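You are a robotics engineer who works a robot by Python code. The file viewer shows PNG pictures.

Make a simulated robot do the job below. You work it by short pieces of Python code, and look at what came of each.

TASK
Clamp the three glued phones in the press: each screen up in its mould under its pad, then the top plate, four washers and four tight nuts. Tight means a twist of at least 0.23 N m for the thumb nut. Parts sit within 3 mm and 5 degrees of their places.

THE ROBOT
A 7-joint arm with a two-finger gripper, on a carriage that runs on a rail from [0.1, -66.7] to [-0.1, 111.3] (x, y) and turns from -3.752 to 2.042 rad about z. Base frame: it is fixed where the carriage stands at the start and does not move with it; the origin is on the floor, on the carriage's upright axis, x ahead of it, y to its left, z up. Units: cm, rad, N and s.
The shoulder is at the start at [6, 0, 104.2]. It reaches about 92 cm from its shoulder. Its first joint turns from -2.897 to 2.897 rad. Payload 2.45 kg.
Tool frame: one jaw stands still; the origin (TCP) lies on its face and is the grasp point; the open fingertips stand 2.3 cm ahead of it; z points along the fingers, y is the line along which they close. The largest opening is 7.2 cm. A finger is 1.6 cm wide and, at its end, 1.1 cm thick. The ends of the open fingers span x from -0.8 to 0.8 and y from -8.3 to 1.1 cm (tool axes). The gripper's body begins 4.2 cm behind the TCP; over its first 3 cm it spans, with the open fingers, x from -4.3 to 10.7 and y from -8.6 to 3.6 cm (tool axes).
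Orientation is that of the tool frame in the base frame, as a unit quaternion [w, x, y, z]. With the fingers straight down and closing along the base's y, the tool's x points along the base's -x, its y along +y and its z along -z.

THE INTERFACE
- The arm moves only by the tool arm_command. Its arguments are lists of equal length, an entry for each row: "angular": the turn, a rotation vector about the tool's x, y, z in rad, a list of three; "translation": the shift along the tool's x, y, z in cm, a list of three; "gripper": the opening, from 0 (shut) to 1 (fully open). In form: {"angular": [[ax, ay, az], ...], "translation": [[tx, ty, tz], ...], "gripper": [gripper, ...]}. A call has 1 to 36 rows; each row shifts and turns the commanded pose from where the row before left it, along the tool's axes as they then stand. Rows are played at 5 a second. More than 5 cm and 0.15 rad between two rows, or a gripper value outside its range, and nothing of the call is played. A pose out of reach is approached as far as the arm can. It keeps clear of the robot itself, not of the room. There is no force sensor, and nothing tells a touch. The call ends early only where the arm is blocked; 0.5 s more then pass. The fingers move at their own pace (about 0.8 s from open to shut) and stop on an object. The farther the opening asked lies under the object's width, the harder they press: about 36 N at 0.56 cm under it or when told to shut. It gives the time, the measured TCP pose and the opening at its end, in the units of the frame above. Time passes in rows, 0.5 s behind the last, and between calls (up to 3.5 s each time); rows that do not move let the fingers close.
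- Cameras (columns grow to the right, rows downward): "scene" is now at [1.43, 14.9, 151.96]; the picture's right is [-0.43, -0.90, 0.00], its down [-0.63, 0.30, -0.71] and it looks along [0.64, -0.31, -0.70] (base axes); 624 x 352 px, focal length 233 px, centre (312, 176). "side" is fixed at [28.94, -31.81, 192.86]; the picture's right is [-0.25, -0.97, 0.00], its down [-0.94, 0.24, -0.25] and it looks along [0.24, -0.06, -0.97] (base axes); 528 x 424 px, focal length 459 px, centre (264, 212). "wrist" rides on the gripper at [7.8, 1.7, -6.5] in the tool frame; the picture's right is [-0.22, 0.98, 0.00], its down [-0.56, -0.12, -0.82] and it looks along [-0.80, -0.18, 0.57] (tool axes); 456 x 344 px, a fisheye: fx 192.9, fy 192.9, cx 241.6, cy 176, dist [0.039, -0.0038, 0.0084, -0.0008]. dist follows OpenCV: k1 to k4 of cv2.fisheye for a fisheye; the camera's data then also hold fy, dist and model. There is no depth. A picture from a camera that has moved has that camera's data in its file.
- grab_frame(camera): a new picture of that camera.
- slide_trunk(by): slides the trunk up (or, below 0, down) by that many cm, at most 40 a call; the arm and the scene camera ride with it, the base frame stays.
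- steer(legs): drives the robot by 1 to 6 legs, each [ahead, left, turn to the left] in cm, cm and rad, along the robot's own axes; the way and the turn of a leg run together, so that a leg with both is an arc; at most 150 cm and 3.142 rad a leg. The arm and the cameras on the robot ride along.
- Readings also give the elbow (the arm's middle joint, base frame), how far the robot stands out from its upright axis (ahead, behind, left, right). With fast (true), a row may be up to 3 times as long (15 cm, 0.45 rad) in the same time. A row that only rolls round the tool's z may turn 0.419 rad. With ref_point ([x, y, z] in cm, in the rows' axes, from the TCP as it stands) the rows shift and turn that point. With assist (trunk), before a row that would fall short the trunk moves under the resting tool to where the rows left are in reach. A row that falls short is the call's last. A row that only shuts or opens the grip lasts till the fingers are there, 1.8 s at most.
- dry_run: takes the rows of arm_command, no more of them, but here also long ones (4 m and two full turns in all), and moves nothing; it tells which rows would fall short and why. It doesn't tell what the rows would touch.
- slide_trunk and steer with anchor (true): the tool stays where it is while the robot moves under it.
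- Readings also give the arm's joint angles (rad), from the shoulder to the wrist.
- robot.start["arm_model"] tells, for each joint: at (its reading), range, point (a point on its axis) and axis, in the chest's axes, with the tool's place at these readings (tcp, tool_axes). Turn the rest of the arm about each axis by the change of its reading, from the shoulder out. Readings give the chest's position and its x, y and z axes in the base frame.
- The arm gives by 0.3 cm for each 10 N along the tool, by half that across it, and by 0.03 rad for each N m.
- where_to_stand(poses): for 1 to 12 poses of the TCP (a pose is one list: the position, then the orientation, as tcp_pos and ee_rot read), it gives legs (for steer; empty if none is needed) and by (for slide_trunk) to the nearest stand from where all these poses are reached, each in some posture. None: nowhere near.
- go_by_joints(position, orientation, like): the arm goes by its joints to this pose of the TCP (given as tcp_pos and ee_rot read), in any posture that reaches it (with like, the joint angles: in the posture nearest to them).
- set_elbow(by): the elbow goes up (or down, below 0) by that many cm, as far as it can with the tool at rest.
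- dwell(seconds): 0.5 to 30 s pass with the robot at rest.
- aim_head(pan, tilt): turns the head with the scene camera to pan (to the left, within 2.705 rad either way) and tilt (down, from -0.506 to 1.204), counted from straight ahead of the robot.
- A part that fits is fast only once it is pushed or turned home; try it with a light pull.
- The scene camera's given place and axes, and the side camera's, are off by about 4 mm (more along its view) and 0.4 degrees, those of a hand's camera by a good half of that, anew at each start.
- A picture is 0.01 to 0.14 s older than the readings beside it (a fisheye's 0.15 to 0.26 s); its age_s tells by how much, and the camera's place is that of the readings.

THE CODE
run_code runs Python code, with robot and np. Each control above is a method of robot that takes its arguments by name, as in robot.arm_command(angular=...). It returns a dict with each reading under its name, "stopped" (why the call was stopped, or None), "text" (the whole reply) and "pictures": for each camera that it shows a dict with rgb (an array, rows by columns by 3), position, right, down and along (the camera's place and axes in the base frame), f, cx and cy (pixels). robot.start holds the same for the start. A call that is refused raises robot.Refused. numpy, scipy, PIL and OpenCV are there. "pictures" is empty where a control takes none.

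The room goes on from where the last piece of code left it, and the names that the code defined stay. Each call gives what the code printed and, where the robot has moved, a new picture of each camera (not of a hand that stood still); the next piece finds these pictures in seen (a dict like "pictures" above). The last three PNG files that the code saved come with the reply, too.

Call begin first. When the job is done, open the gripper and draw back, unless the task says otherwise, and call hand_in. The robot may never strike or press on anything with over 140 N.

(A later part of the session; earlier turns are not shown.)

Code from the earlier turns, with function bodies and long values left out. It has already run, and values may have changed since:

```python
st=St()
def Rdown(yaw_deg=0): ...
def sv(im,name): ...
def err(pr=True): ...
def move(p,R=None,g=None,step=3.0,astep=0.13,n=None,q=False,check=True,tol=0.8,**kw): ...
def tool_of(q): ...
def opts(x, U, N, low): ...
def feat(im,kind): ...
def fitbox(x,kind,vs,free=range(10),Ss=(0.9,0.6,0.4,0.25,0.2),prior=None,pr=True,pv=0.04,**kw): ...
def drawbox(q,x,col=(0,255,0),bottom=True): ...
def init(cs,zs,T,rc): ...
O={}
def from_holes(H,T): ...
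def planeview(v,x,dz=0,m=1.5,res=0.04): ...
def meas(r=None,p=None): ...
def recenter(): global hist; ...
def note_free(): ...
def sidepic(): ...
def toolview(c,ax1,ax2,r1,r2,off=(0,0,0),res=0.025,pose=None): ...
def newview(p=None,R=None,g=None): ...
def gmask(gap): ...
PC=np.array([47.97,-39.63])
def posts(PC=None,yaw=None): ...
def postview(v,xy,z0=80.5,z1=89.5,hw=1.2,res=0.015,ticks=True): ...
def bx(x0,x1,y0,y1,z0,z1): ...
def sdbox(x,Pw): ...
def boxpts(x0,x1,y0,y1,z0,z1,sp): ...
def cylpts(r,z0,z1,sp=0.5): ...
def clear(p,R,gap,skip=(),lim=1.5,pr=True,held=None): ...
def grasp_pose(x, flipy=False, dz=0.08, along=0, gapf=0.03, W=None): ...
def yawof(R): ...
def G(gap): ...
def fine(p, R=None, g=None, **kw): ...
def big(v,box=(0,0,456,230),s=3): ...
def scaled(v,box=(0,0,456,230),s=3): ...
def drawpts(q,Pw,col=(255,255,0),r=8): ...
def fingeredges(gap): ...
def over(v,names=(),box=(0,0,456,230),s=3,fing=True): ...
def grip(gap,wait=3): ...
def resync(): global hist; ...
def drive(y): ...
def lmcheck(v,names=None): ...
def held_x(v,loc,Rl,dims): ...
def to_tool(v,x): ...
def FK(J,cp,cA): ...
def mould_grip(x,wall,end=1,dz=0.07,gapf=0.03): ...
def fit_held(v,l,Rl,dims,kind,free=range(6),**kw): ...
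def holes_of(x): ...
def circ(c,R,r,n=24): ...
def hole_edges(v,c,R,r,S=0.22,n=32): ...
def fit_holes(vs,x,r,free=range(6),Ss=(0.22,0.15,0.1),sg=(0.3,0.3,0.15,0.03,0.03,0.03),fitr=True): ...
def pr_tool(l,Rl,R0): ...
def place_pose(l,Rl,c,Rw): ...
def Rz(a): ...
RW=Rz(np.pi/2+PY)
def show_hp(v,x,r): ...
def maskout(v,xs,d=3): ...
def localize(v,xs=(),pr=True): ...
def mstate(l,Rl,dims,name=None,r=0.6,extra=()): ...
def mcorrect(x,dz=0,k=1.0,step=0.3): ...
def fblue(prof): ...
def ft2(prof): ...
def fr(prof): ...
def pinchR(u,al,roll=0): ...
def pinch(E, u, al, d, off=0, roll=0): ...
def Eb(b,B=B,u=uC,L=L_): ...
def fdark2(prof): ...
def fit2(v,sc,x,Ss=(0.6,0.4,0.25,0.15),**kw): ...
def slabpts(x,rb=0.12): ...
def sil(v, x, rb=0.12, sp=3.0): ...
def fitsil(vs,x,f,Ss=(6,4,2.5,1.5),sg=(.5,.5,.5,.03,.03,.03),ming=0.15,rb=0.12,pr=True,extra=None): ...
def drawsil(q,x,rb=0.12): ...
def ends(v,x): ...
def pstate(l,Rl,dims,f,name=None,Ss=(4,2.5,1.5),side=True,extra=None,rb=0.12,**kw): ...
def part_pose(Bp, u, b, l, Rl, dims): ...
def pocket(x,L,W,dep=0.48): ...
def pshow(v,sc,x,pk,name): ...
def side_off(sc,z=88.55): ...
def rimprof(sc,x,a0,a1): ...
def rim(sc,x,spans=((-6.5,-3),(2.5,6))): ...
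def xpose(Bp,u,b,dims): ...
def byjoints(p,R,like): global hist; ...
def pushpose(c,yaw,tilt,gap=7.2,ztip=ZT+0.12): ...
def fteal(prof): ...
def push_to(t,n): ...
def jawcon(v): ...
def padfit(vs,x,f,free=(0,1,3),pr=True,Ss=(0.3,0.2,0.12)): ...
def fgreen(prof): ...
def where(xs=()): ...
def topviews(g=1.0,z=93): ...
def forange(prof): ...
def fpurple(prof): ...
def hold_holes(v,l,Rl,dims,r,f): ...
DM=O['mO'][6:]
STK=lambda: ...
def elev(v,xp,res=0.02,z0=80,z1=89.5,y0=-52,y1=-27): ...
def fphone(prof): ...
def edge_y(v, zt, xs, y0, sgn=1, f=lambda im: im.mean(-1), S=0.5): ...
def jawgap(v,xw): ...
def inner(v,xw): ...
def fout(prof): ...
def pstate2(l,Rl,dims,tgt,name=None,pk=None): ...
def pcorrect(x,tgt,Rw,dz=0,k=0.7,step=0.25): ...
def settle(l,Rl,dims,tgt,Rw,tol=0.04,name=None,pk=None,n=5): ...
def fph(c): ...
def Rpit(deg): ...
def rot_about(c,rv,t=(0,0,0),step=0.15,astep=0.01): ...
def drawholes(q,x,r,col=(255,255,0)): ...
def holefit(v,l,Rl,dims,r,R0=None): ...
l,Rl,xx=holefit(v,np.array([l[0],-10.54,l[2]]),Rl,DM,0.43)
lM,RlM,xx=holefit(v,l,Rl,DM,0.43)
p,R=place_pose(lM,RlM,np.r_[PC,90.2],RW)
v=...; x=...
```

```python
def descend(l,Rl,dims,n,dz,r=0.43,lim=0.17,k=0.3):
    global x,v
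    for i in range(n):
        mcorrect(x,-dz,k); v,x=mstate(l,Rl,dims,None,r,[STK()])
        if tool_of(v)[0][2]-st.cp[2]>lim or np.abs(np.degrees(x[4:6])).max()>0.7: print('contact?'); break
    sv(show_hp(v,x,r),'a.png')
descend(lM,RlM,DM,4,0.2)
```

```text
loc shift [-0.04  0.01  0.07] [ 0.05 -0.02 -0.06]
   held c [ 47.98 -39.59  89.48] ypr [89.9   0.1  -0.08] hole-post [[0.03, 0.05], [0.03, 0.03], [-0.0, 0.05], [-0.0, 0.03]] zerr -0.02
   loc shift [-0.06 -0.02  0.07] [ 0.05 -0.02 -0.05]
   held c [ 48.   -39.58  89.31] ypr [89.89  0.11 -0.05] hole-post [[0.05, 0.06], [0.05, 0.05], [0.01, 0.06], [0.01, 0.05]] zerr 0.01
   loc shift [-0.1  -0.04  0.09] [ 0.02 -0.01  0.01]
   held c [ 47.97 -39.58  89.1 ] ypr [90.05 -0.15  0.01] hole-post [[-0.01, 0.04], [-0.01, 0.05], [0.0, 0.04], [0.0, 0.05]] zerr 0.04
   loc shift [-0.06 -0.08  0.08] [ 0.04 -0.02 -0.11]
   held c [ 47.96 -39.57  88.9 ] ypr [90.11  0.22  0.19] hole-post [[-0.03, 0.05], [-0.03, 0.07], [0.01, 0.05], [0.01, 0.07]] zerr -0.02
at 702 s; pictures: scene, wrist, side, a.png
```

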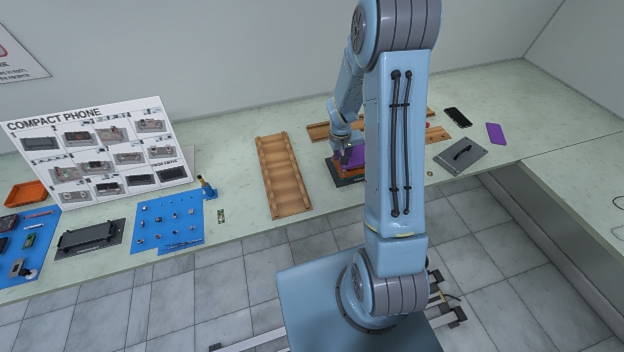

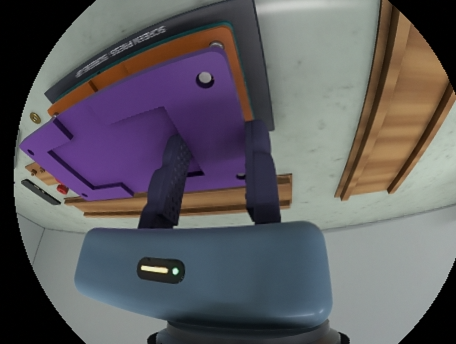

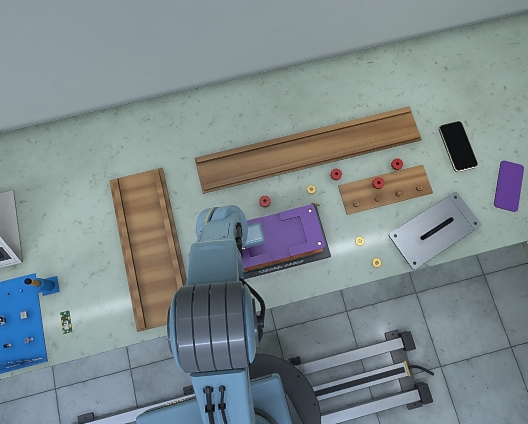

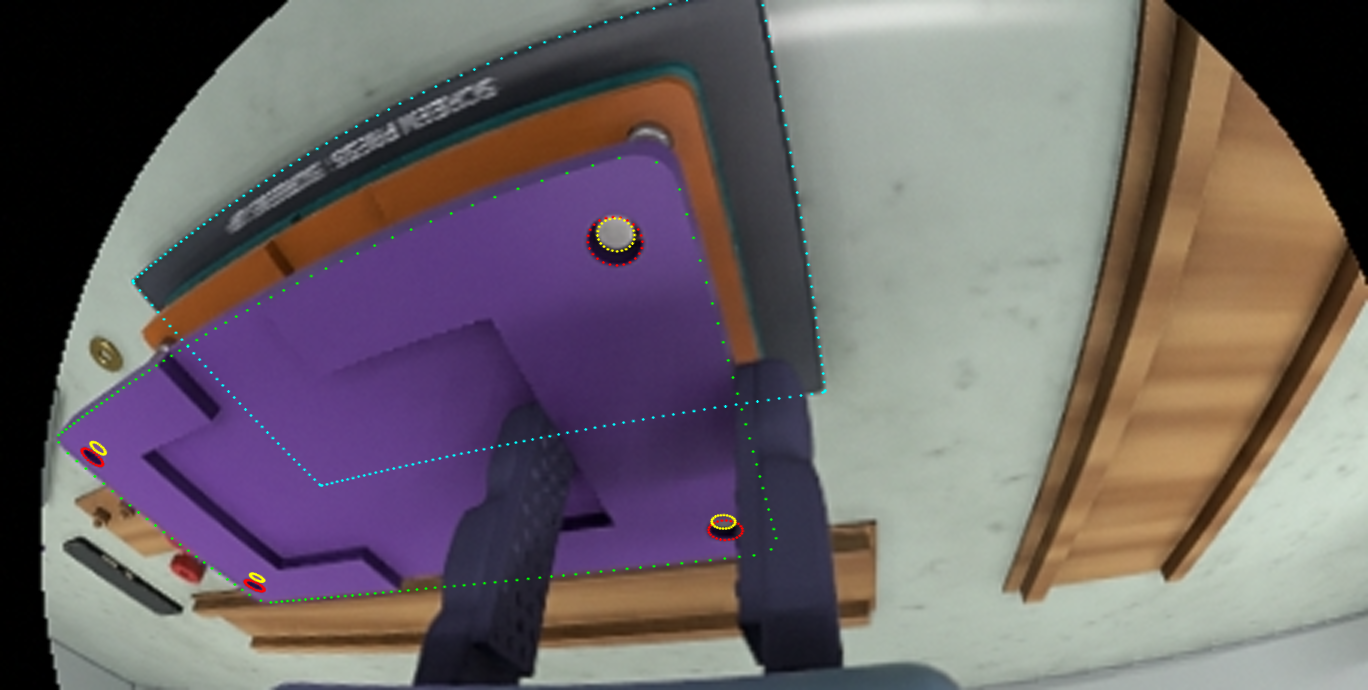

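```python
descend(lM,RlM,DM,10,0.33,k=0.25)
```

```text
loc shift [ 0.01 -0.05 -0.05] [ 0.06 -0.03 -0.13]
   held c [ 47.97 -39.66  88.65] ypr [90.07  0.25  0.19] hole-post [[-0.01, -0.03], [-0.01, -0.03], [0.01, -0.03], [0.01, -0.03]] zerr 0.04
   loc shift [-0.11 -0.03  0.05] [ 0.07 -0.03 -0.03]
   held c [ 47.95 -39.65  88.24] ypr [90.25  0.19  0.23] hole-post [[-0.06, -0.04], [-0.06, 0.0], [0.02, -0.03], [0.02, 0.0]] zerr -0.04
   loc shift [-0.07  0.    0.03] [ 0.07 -0.03 -0.05]
   held c [ 47.97 -39.66  87.88] ypr [90.1   0.25  0.19] hole-post [[-0.02, -0.03], [-0.02, -0.02], [0.01, -0.03], [0.01, -0.02]] zerr -0.09
   loc shift [-0.12 -0.02 -0.01] [ 0.04 -0.01 -0.06]
   held c [ 47.93 -39.65  87.59] ypr [90.22  0.22  0.17] hole-post [[-0.08, -0.03], [-0.08, -0.0], [-0.0, -0.03], [-0.0, -0.0]] zerr -0.05
   loc shift [-0.04  0.    0.03] [ 0.05 -0.03  0.01]
   held c [ 47.96 -39.69  87.18] ypr [90.02 -0.5   0.16] hole-post [[-0.02, -0.06], [-0.02, -0.05], [-0.01, -0.06], [-0.01, -0.05]] zerr -0.01
   loc shift [-0.13 -0.01  0.02] [ 0.09 -0.04 -0.05]
   held c [ 47.91 -39.66  86.91] ypr [90.   -0.18 -0.42] hole-post [[-0.06, -0.03], [-0.06, -0.03], [-0.06, -0.03], [-0.06, -0.03]] zerr 0.01
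   loc shift [-0.07 -0.15 -0.07] [ 0.05 -0.02 -0.06]
   held c [ 47.94 -39.65  86.61] ypr [89.99 -0.08  0.16] hole-post [[-0.03, -0.02], [-0.03, -0.02], [-0.03, -0.02], [-0.03, -0.02]] zerr 0.03
   loc shift [-0.12 -0.02  0.  ] [ 0.07 -0.03 -0.06]
   held c [ 47.94 -39.62  86.25] ypr [90.   -0.08  0.14] hole-post [[-0.03, 0.01], [-0.03, 0.01], [-0.04, 0.01], [-0.04, 0.01]] zerr 0.01
   loc shift [-0.01 -0.04  0.01] [ 0.09 -0.04 -0.04]
   held c [ 47.93 -39.62  85.88] ypr [90.06 -0.12  0.12] hole-post [[-0.04, 0.0], [-0.04, 0.01], [-0.03, 0.0], [-0.03, 0.01]] zerr -0.03
   loc shift [-0.1  -0.   -0.01] [ 0.1  -0.04 -0.02]
   held c [ 47.92 -39.61  85.55] ypr [89.93  0.06 -0.07] hole-post [[-0.04, 0.02], [-0.04, 0.01], [-0.06, 0.02], [-0.06, 0.01]] zerr -0.05
at 714 s; pictures: scene, wrist, side, a.png
```

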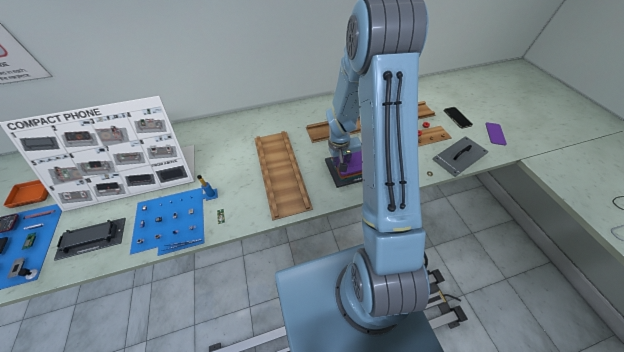

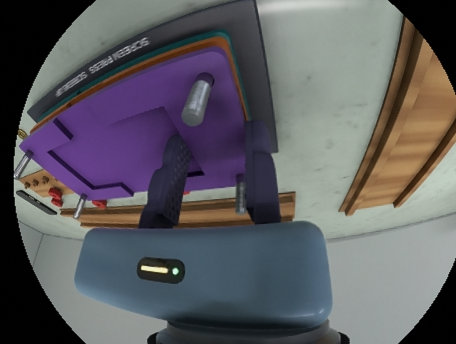

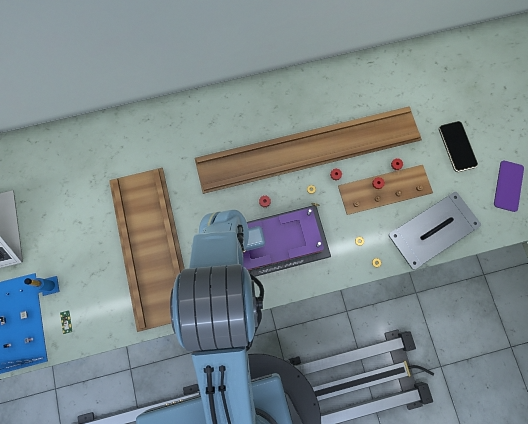

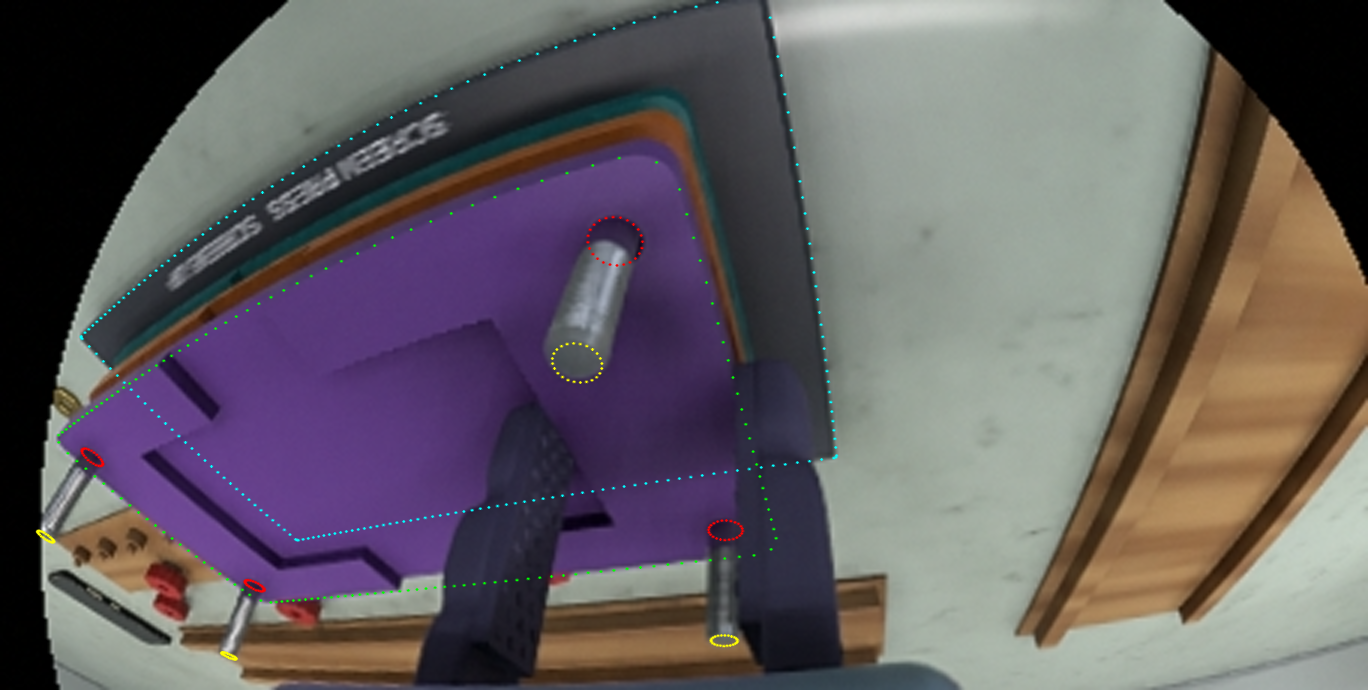

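```python
descend(lM,RlM,DM,4,0.13,k=0.0,lim=0.08)
```

```text
loc shift [-0.12 -0.07  0.07] [ 0.08 -0.04 -0.01]
   held c [ 47.91 -39.61  85.38] ypr [89.92  0.08 -0.02] hole-post [[-0.04, 0.03], [-0.04, 0.01], [-0.07, 0.03], [-0.07, 0.01]] zerr -0.1
   loc shift [-0.14 -0.04  0.01] [ 0.1  -0.05 -0.01]
   held c [ 47.92 -39.61  85.23] ypr [89.98  0.07 -0.22] hole-post [[-0.04, 0.03], [-0.04, 0.02], [-0.05, 0.03], [-0.05, 0.02]] zerr -0.11
   loc shift [-0.08 -0.04  0.02] [ 0.1  -0.05 -0.04]
   held c [ 47.91 -39.66  85.23] ypr [90.    0.21 -0.08] hole-post [[-0.06, -0.03], [-0.06, -0.03], [-0.06, -0.03], [-0.06, -0.03]] zerr -0.01
   loc shift [-0.12 -0.01  0.04] [ 0.09 -0.04 -0.01]
   held c [ 47.91 -39.65  85.25] ypr [90.03  0.41 -0.22] hole-post [[-0.07, -0.02], [-0.07, -0.02], [-0.06, -0.02], [-0.06, -0.02]] zerr 0.11
contact?
at 718 s; pictures: scene, wrist, side, a.png
```

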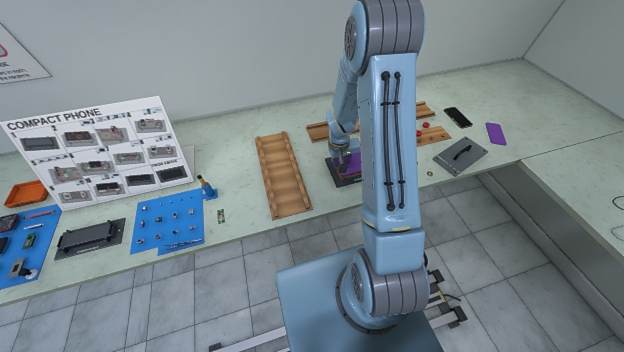

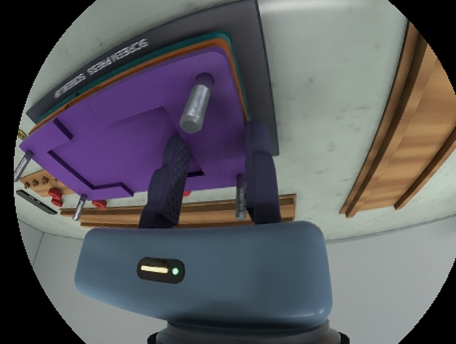

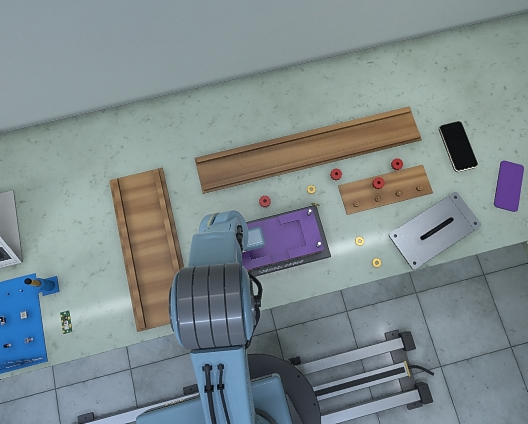

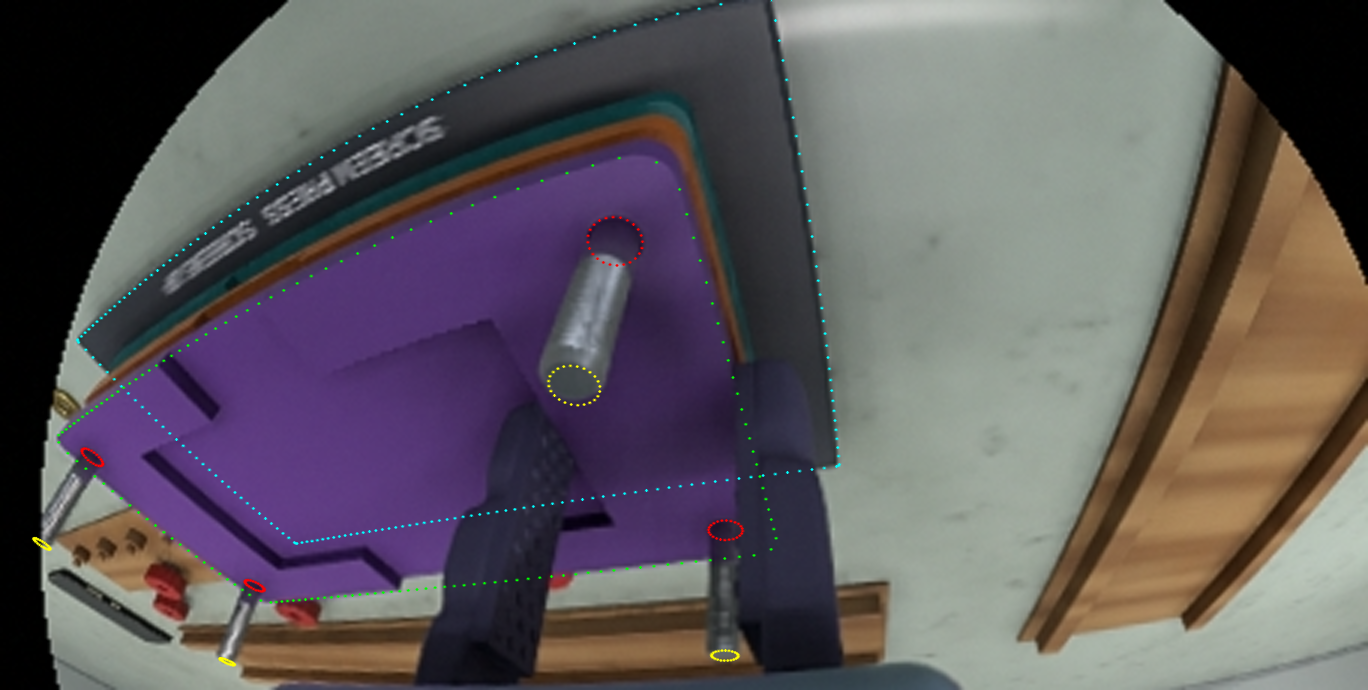

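```python
move(st.cp+[0,0,0.18],q=True); print(grip(4.7,3))
move(st.cp+[0,0.3,0.05],q=True); move(st.cp+[0,0,1.2],step=0.4,q=True); move(st.cp+[0,0,6],q=True)
TOPZ=85.23
O['mP']=np.r_[PC,85.23,np.pi/2,0,0,21.2,10.6,0.8,0.7]
vs=topviews(1.0,94)
xm=fitsil(vs,O['mP'],fpurple,Ss=(3,2,1.5),sg=(.2,.2,.2,.01,.01,.01),rb=0.02)
ims=[planeview(v,np.r_[PC,85.23,-np.pi/2,0,0,13.6,6.5,.5,0],0,1.5,0.025) for v in vs]
sv(np.vstack(ims),'a.png'); print(ims[0].shape)
```

```text
4.68
sil c [ 48.02 -39.56  85.15] ypr [90.    0.19  0.67] n [129, 113, 129] med 0.37
(380, 664, 3)
at 733 s; pictures: scene, wrist, side, a.png
```

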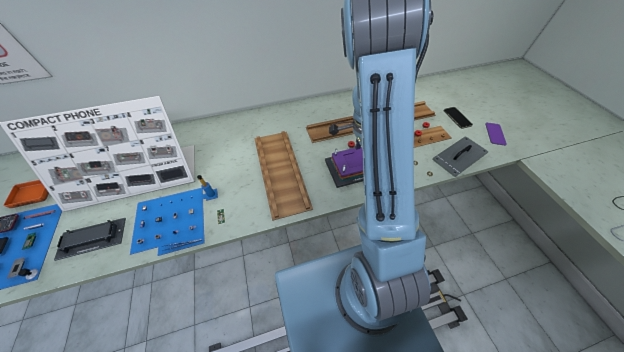

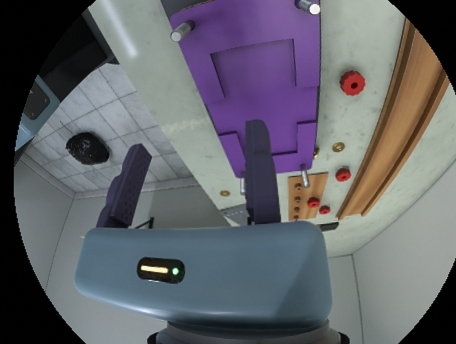

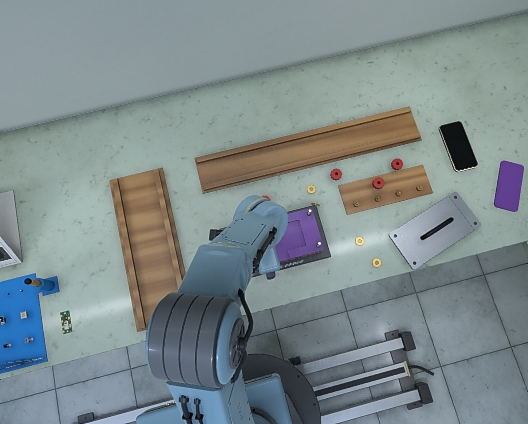

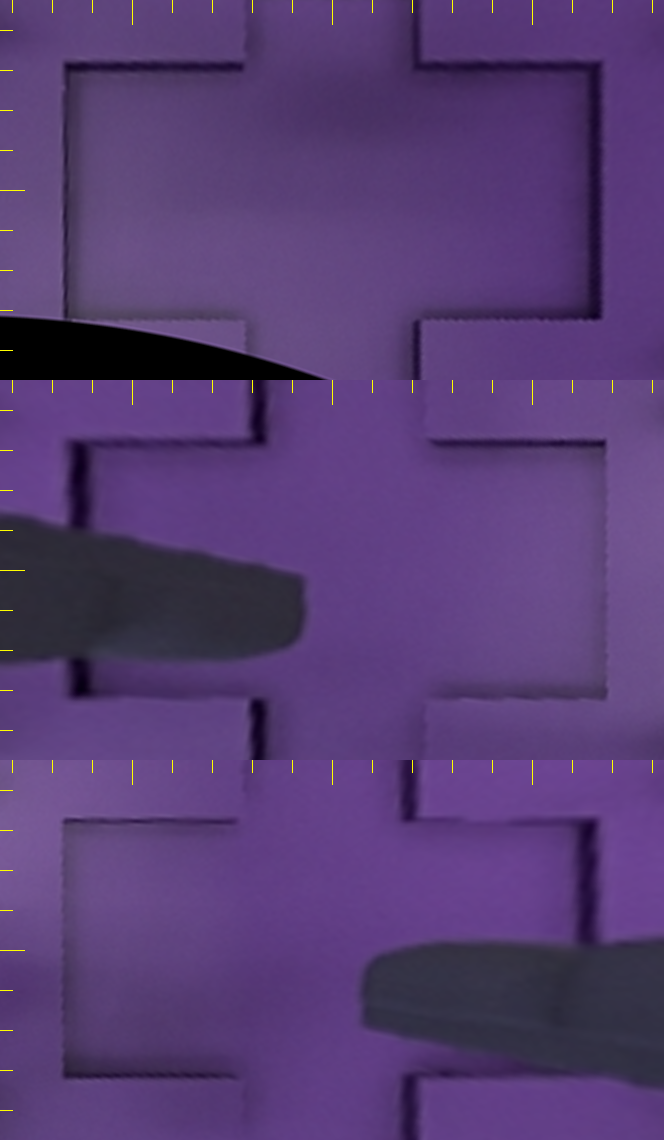

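```python
PKP=np.r_[47.99,-39.65,85.18,np.pi/2,0,0,13.52,6.5,0.5,0.02]
move([48,-40,100],Rdown(0),q=True)
drive(-58)
x=O['phA'].copy(); print(x)
p,R=grasp_pose(x,False,dz=0.1,gapf=0.3); print(p,yawof(R)); clear(p,R,7.2,skip=['phA','padO'])
vs=[newview(p+[0,0,10],Rdown(0),1.0),newview(p+[0,-4,9],Rdown(-60)),newview(p+[-2,-3,9],Rdown(50)),newview(p+[0,0,4],R)]
xs=fitsil(vs,x,fdark2,Ss=(8,5,3,2),sg=(.6,.6,.1,.04,.003,.003))
q=scaled(vs[-1]); q['rgb']=drawsil(q,xs); sv(q['rgb'],'a.png')
```

```text
robot [-0.26, -58.0, 0.012] None
[ 60.85 -92.7   80.87   0.     0.     0.    13.4    6.4    0.87   1.  ]
[ 60.85 -89.2   82.4 ] -0.0
clear: [(0.1, 'fix', 'table'), (0.1, 'mov', 'table')]
sil c [ 61.24 -92.98  80.65] ypr [-0.11  1.21  7.42] n [92, 119, 103, 118] med 0.53
at 751 s; pictures: scene, wrist, side, a.png
```

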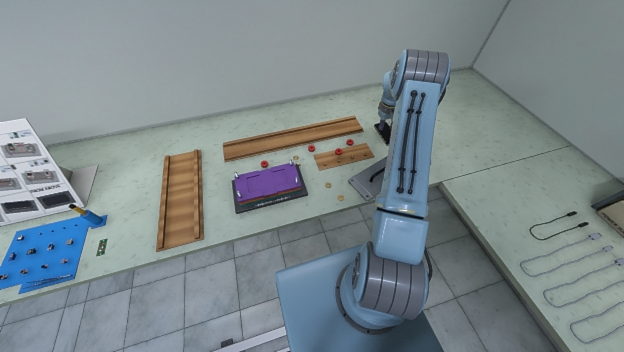

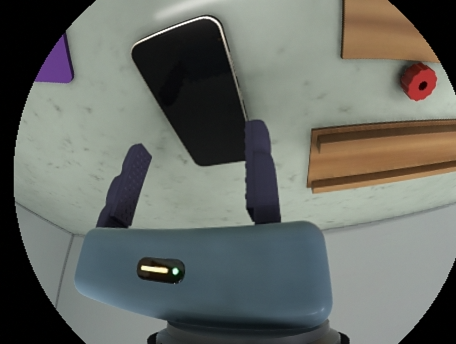

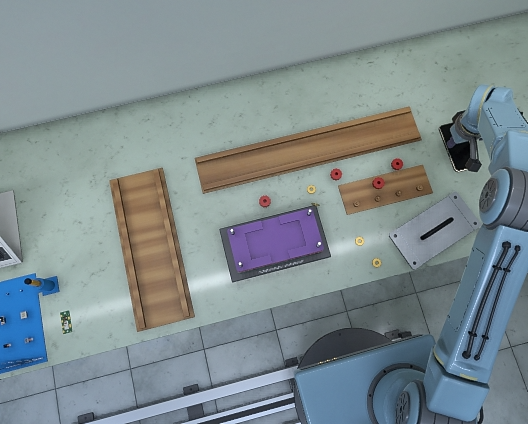

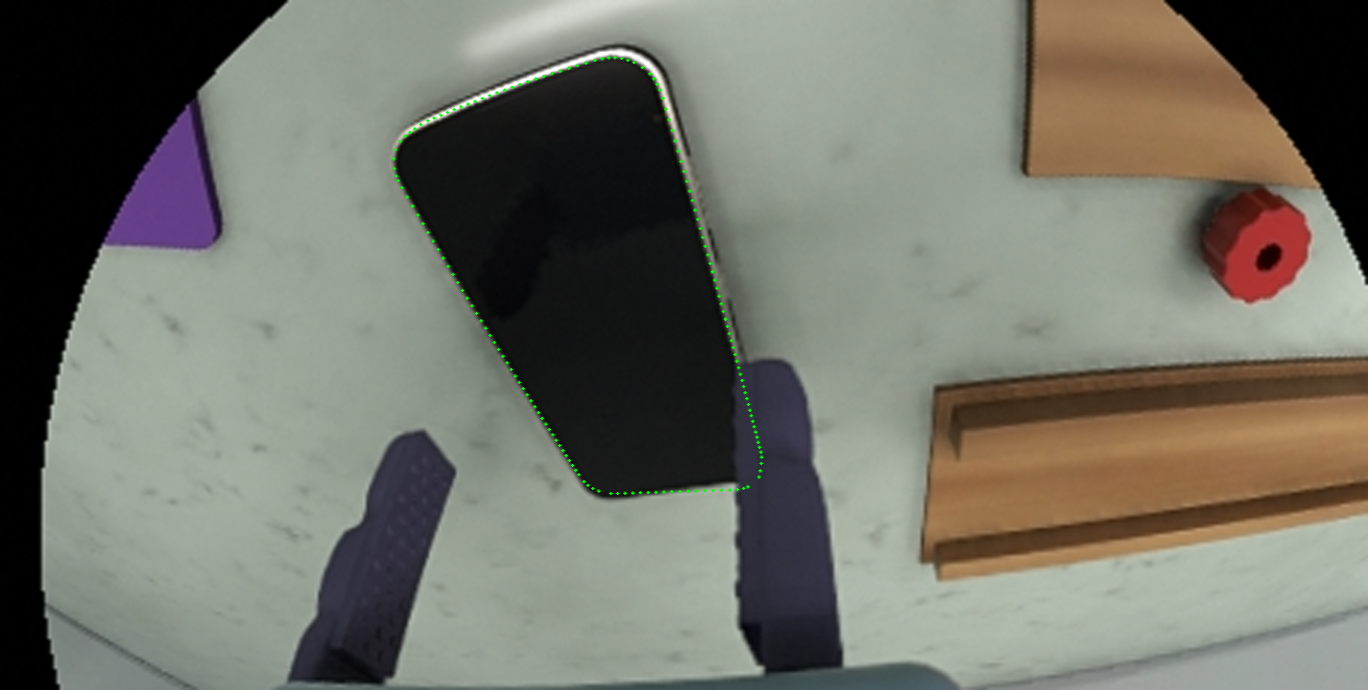

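```python
x=O['phA'].copy(); x[2]=80.72; x[6:10]=13.1,6.1,0.01,0.9
xs=padfit(vs,x,fdark2,free=(0,1,2,3,6,7,9),Ss=(0.5,0.3,0.2,0.12))
for v in vs: padfit([v],xs,fdark2)
ims=[planeview(v,xs,0,1.0,0.02) for v in vs]
sv(np.vstack([np.hstack(ims[:2]),np.hstack(ims[2:])]),'a.png')
```

```text
c [ 61.04 -92.69  80.67] ypr [-0.01  0.    0.  ] LWT rc [13.09  6.12  0.01  0.93] n 257 views 4 med 0.08 inl 1.0
c [ 61.11 -92.63  80.67] ypr [-0.06  0.    0.  ] LWT rc [13.09  6.12  0.01  0.93] n 65 views 1 med 0.07 inl 1.0
c [ 61.02 -92.69  80.67] ypr [0.1 0.  0. ] LWT rc [13.09  6.12  0.01  0.93] n 68 views 1 med 0.05 inl 1.0
c [ 60.98 -92.72  80.67] ypr [-0.18  0.    0.  ] LWT rc [13.09  6.12  0.01  0.93] n 68 views 1 med 0.07 inl 1.0
c [ 61.05 -92.73  80.67] ypr [0.07 0.   0.  ] LWT rc [13.09  6.12  0.01  0.93] n 56 views 1 med 0.1 inl 1.0
at 751 s; pictures: a.png
```

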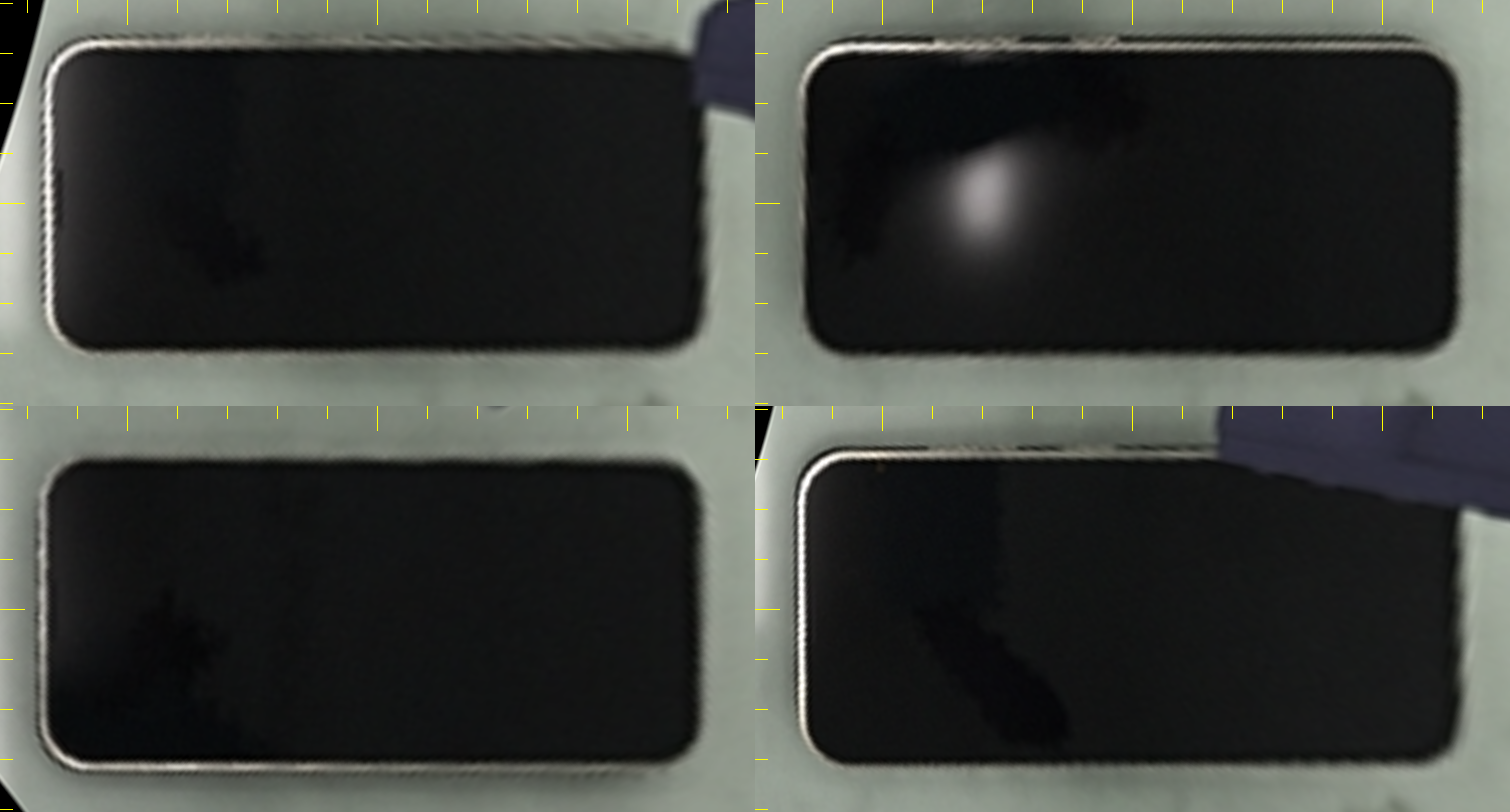

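```python
DAs=[13.09,6.12,0.01,0.93]; DA=[13.32,6.35,0.8,1.0]
x=np.r_[61.05,-92.71,80.67,0,0,0,DA]; O['phA']=x.copy()
p,R=grasp_pose(x,False,dz=0.17,along=0.7,gapf=0.3)
v=newview(p+[0,0,1.0],R); err()
xs=padfit([v],np.r_[x[:6],DAs],fdark2,free=(0,1,2,3)); l,Rl=to_tool(v,xs); print(l)
move(st.cp+[0,l[1]+3.45,-(l[2]-1.68)+0.2],step=0.3,q=True)
v=newview(); xs=padfit([v],xs,fdark2,free=(0,1,2,3)); l,Rl=to_tool(v,xs); print(l)
move(st.cp+[0,0,-np.clip(l[2]-1.68,0,0.3)],step=0.3,q=True)
v=newview(); xs=padfit([v],xs,fdark2,free=(0,1,2,3)); l,Rl=to_tool(v,xs); print(l); err()
q=scaled(v); q['rgb']=drawbox(q,xs,bottom=False); sv(q['rgb'],'a.png')
```

```text
err [0.08 0.03 0.01] ang [0.004, 0.0, -0.002]
c [ 60.98 -92.68  80.65] ypr [0.03 0.   0.  ] LWT rc [13.09  6.12  0.01  0.93] n 55 views 1 med 0.11 inl 0.98
[ 0.75 -3.42  2.66]
c [ 61.01 -92.59  80.66] ypr [0.05 0.   0.  ] LWT rc [13.09  6.12  0.01  0.93] n 51 views 1 med 0.13 inl 1.0
[ 0.72 -3.41  1.83]
c [ 61.   -92.61  80.7 ] ypr [0.04 0.   0.  ] LWT rc [13.09  6.12  0.01  0.93] n 51 views 1 med 0.15 inl 1.0
[ 0.71 -3.42  1.68]
   err [-0.02 -0.    0.  ] ang [0.004, 0.0, -0.002]
at 755 s; pictures: scene, wrist, side, a.png
```

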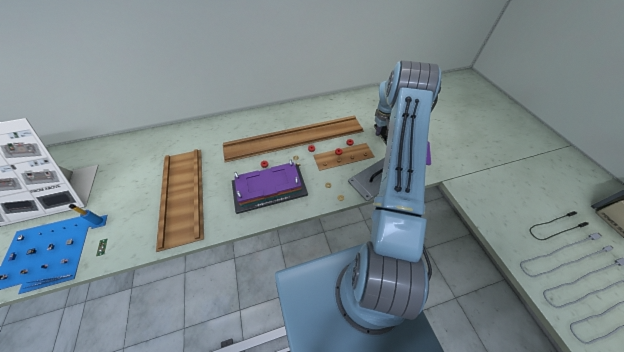

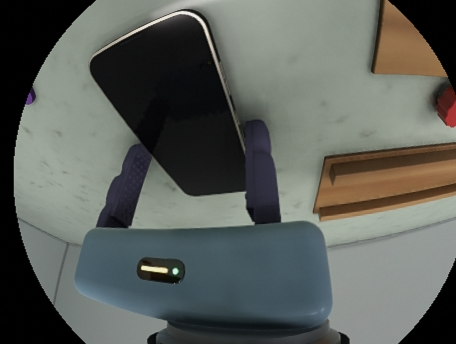

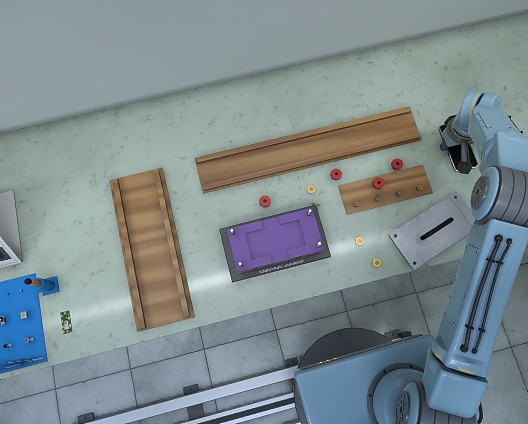

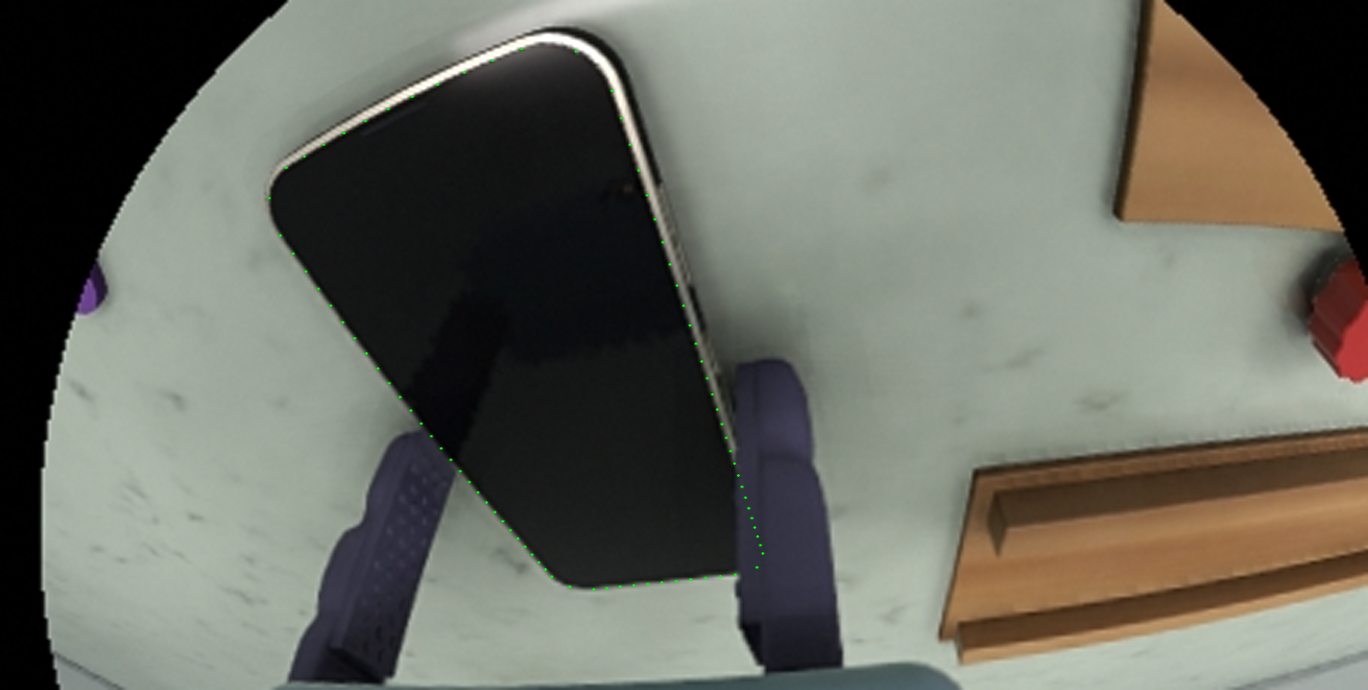

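```python
move(st.cp+[0,-0.22,0],q=True)
print(grip(6.55,2),grip(5.7,4))
move(st.cp+[0,0,1.5],step=0.4,q=True); move(st.cp+[0,0,10],q=True)
def scrfit(v,l,Rl,dims,f=fdark2,R0=None,free=range(6)):
    x=fitbox(held_x(v,l,Rl,dims),f,[v],free=list(free),Ss=(0.3,0.2,0.12),top=True,pv=0.001,ming=0.12,prior=[.3,.3,.3,.03,.03,.03,1,1,1,1])
    l,Rl=to_tool(v,x); pr_tool(l,Rl,Rl if R0 is None else R0); return l,Rl,x
v=newview(); RA0=np.diag([-1.,1,-1]); print(v['gap'],Rl.round(2))
lA,RlA,xx=scrfit(v,np.array([0.71,-3.13,1.68]),Rl,DAs,R0=RA0)
q=scaled(v); q['rgb']=drawbox(q,xx,bottom=False); sv(q['rgb'],'a.png')
```

```text
6.6 6.34
6.34 [[-1.  0. -0.]
 [ 0.  1.  0.]
 [ 0.  0. -1.]]
c [ 60.97 -92.58  91.97] ypr [-0.02  0.09 -0.27] LWT rc [13.09  6.12  0.01  0.93] n 47 views 1 med 0.08 inl 1.0
in tool [ 0.74 -3.12  1.69] [ 0.52  0.18 -0.06]
at 760 s; pictures: scene, wrist, side, a.png
```

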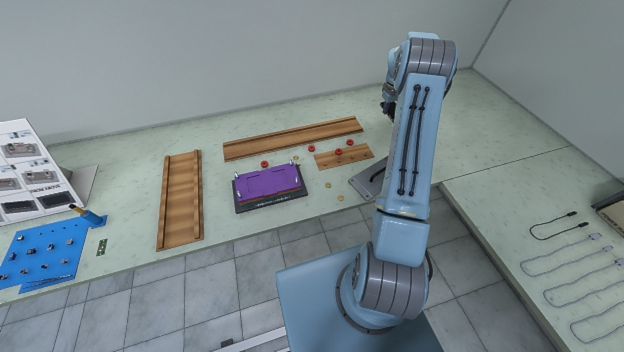

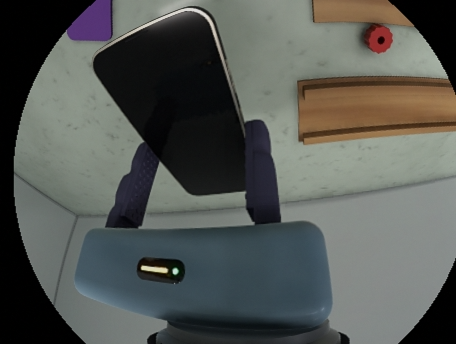

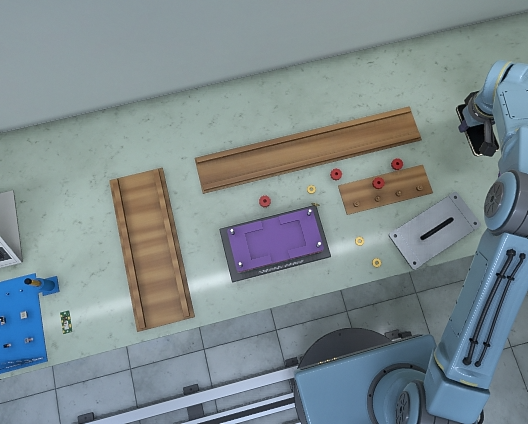

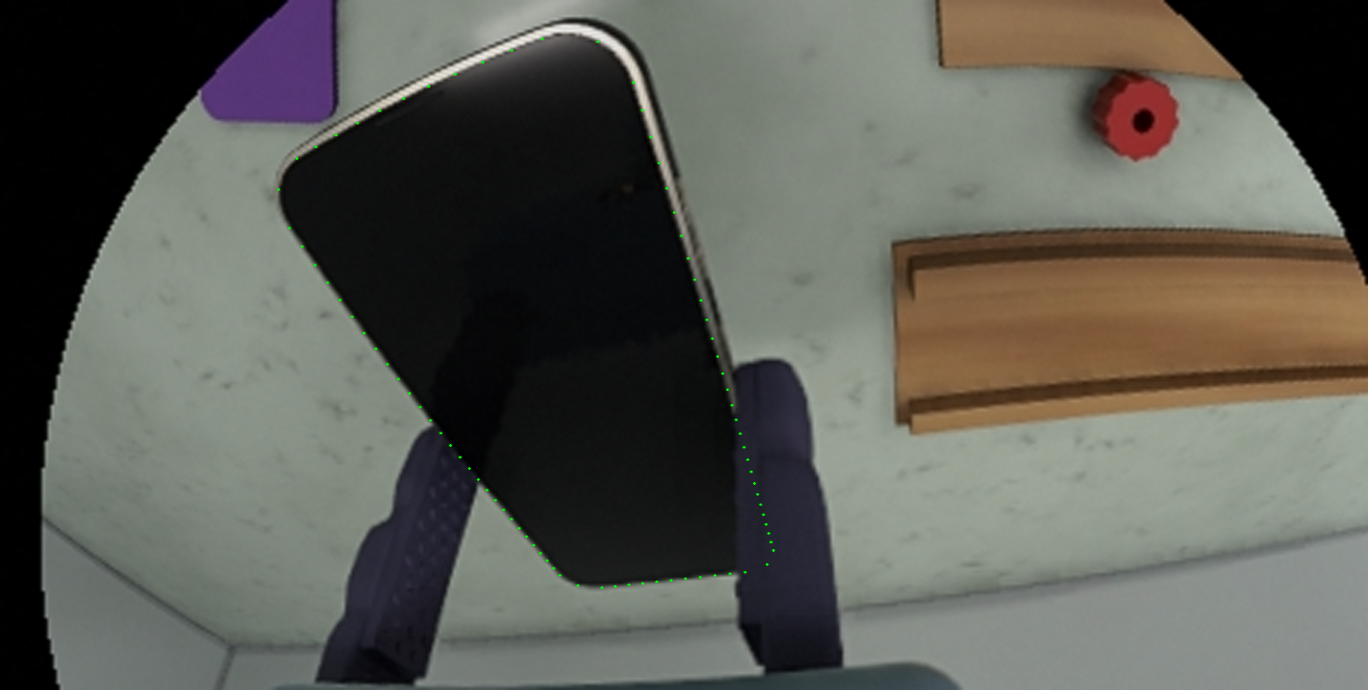

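```python
RlA=RlA@Rz(np.pi); print(RlA.round(3))
tA=np.array([47.99,-39.65,85.52])
move([58,-60,97],Rdown(50),q=True)
p,R=place_pose(lA,RlA,tA+[0,0.25,8],Rpit(2.5)); print(yawof(R)); move(p,R,q=True)
p,R=place_pose(lA,RlA,tA+[0,0.25,1.3],Rpit(2.5)); move(p,R,step=1.2,q=True)
v,x=settle(lA,RlA,DA,tA+[0,0.25,0],Rpit(2.5),name='a.png',pk=PKP,n=4)
```

```text
[[ 1.   -0.   -0.  ]
 [-0.   -1.    0.01]
 [-0.   -0.01 -1.  ]]
89.9667811085852
   held-target [-0.03 -0.1   1.35] ypr [-90.03   2.66   0.14] zerr 0.04
   held-target [ 0.03 -0.    1.41] ypr [-90.1    2.61   0.21] zerr 0.1
at 768 s; pictures: scene, wrist, side, a.png
```

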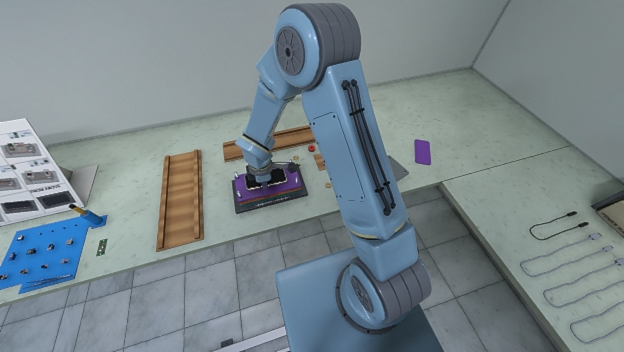

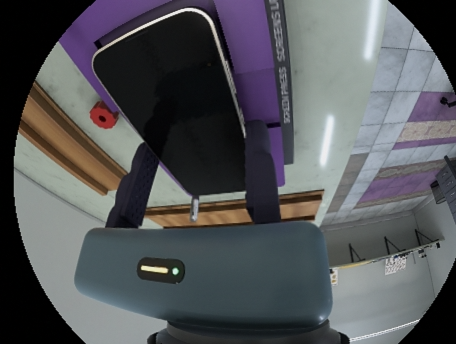

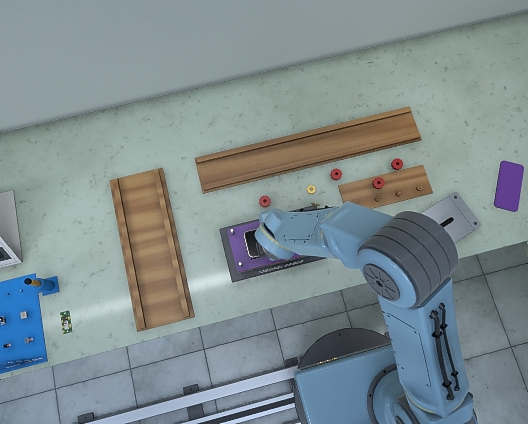

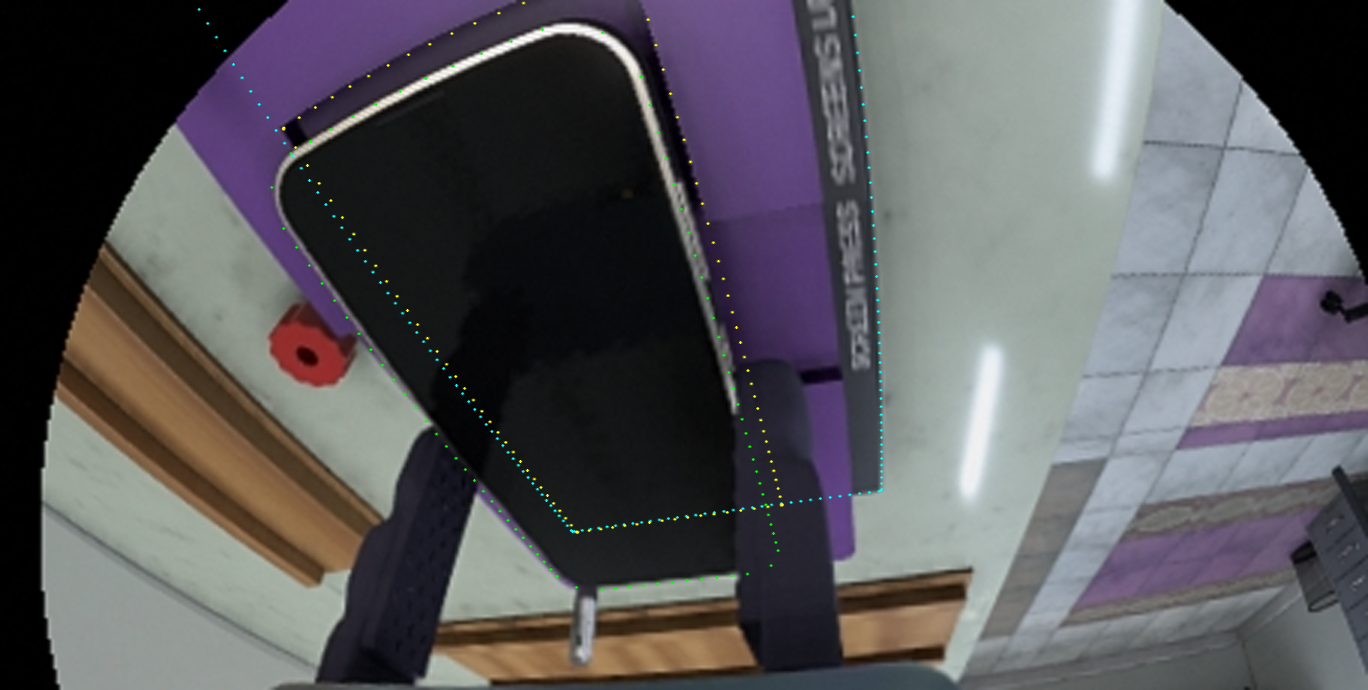

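```python
move(st.cp+[0,0,-0.5],step=0.25,q=True); v,x=pstate2(lA,RlA,DA,tA)
pcorrect(x,tA+[0,0.25,0],Rpit(2.5),dz=-(x[2]-tA[2]-0.55),k=0.4,step=0.15); v,x=pstate2(lA,RlA,DA,tA,'a.png',PKP); err()
```

```text
held-target [0.05 0.32 0.92] ypr [-90.03   2.56   0.12] zerr 0.11
   held-target [0.01 0.24 0.45] ypr [-90.09   2.6    0.18] zerr 0.0
   err [-0.03 -0.05 -0.04] ang [0.0033, -0.0056, -0.0041]
at 771 s; pictures: scene, wrist, side, a.png
```

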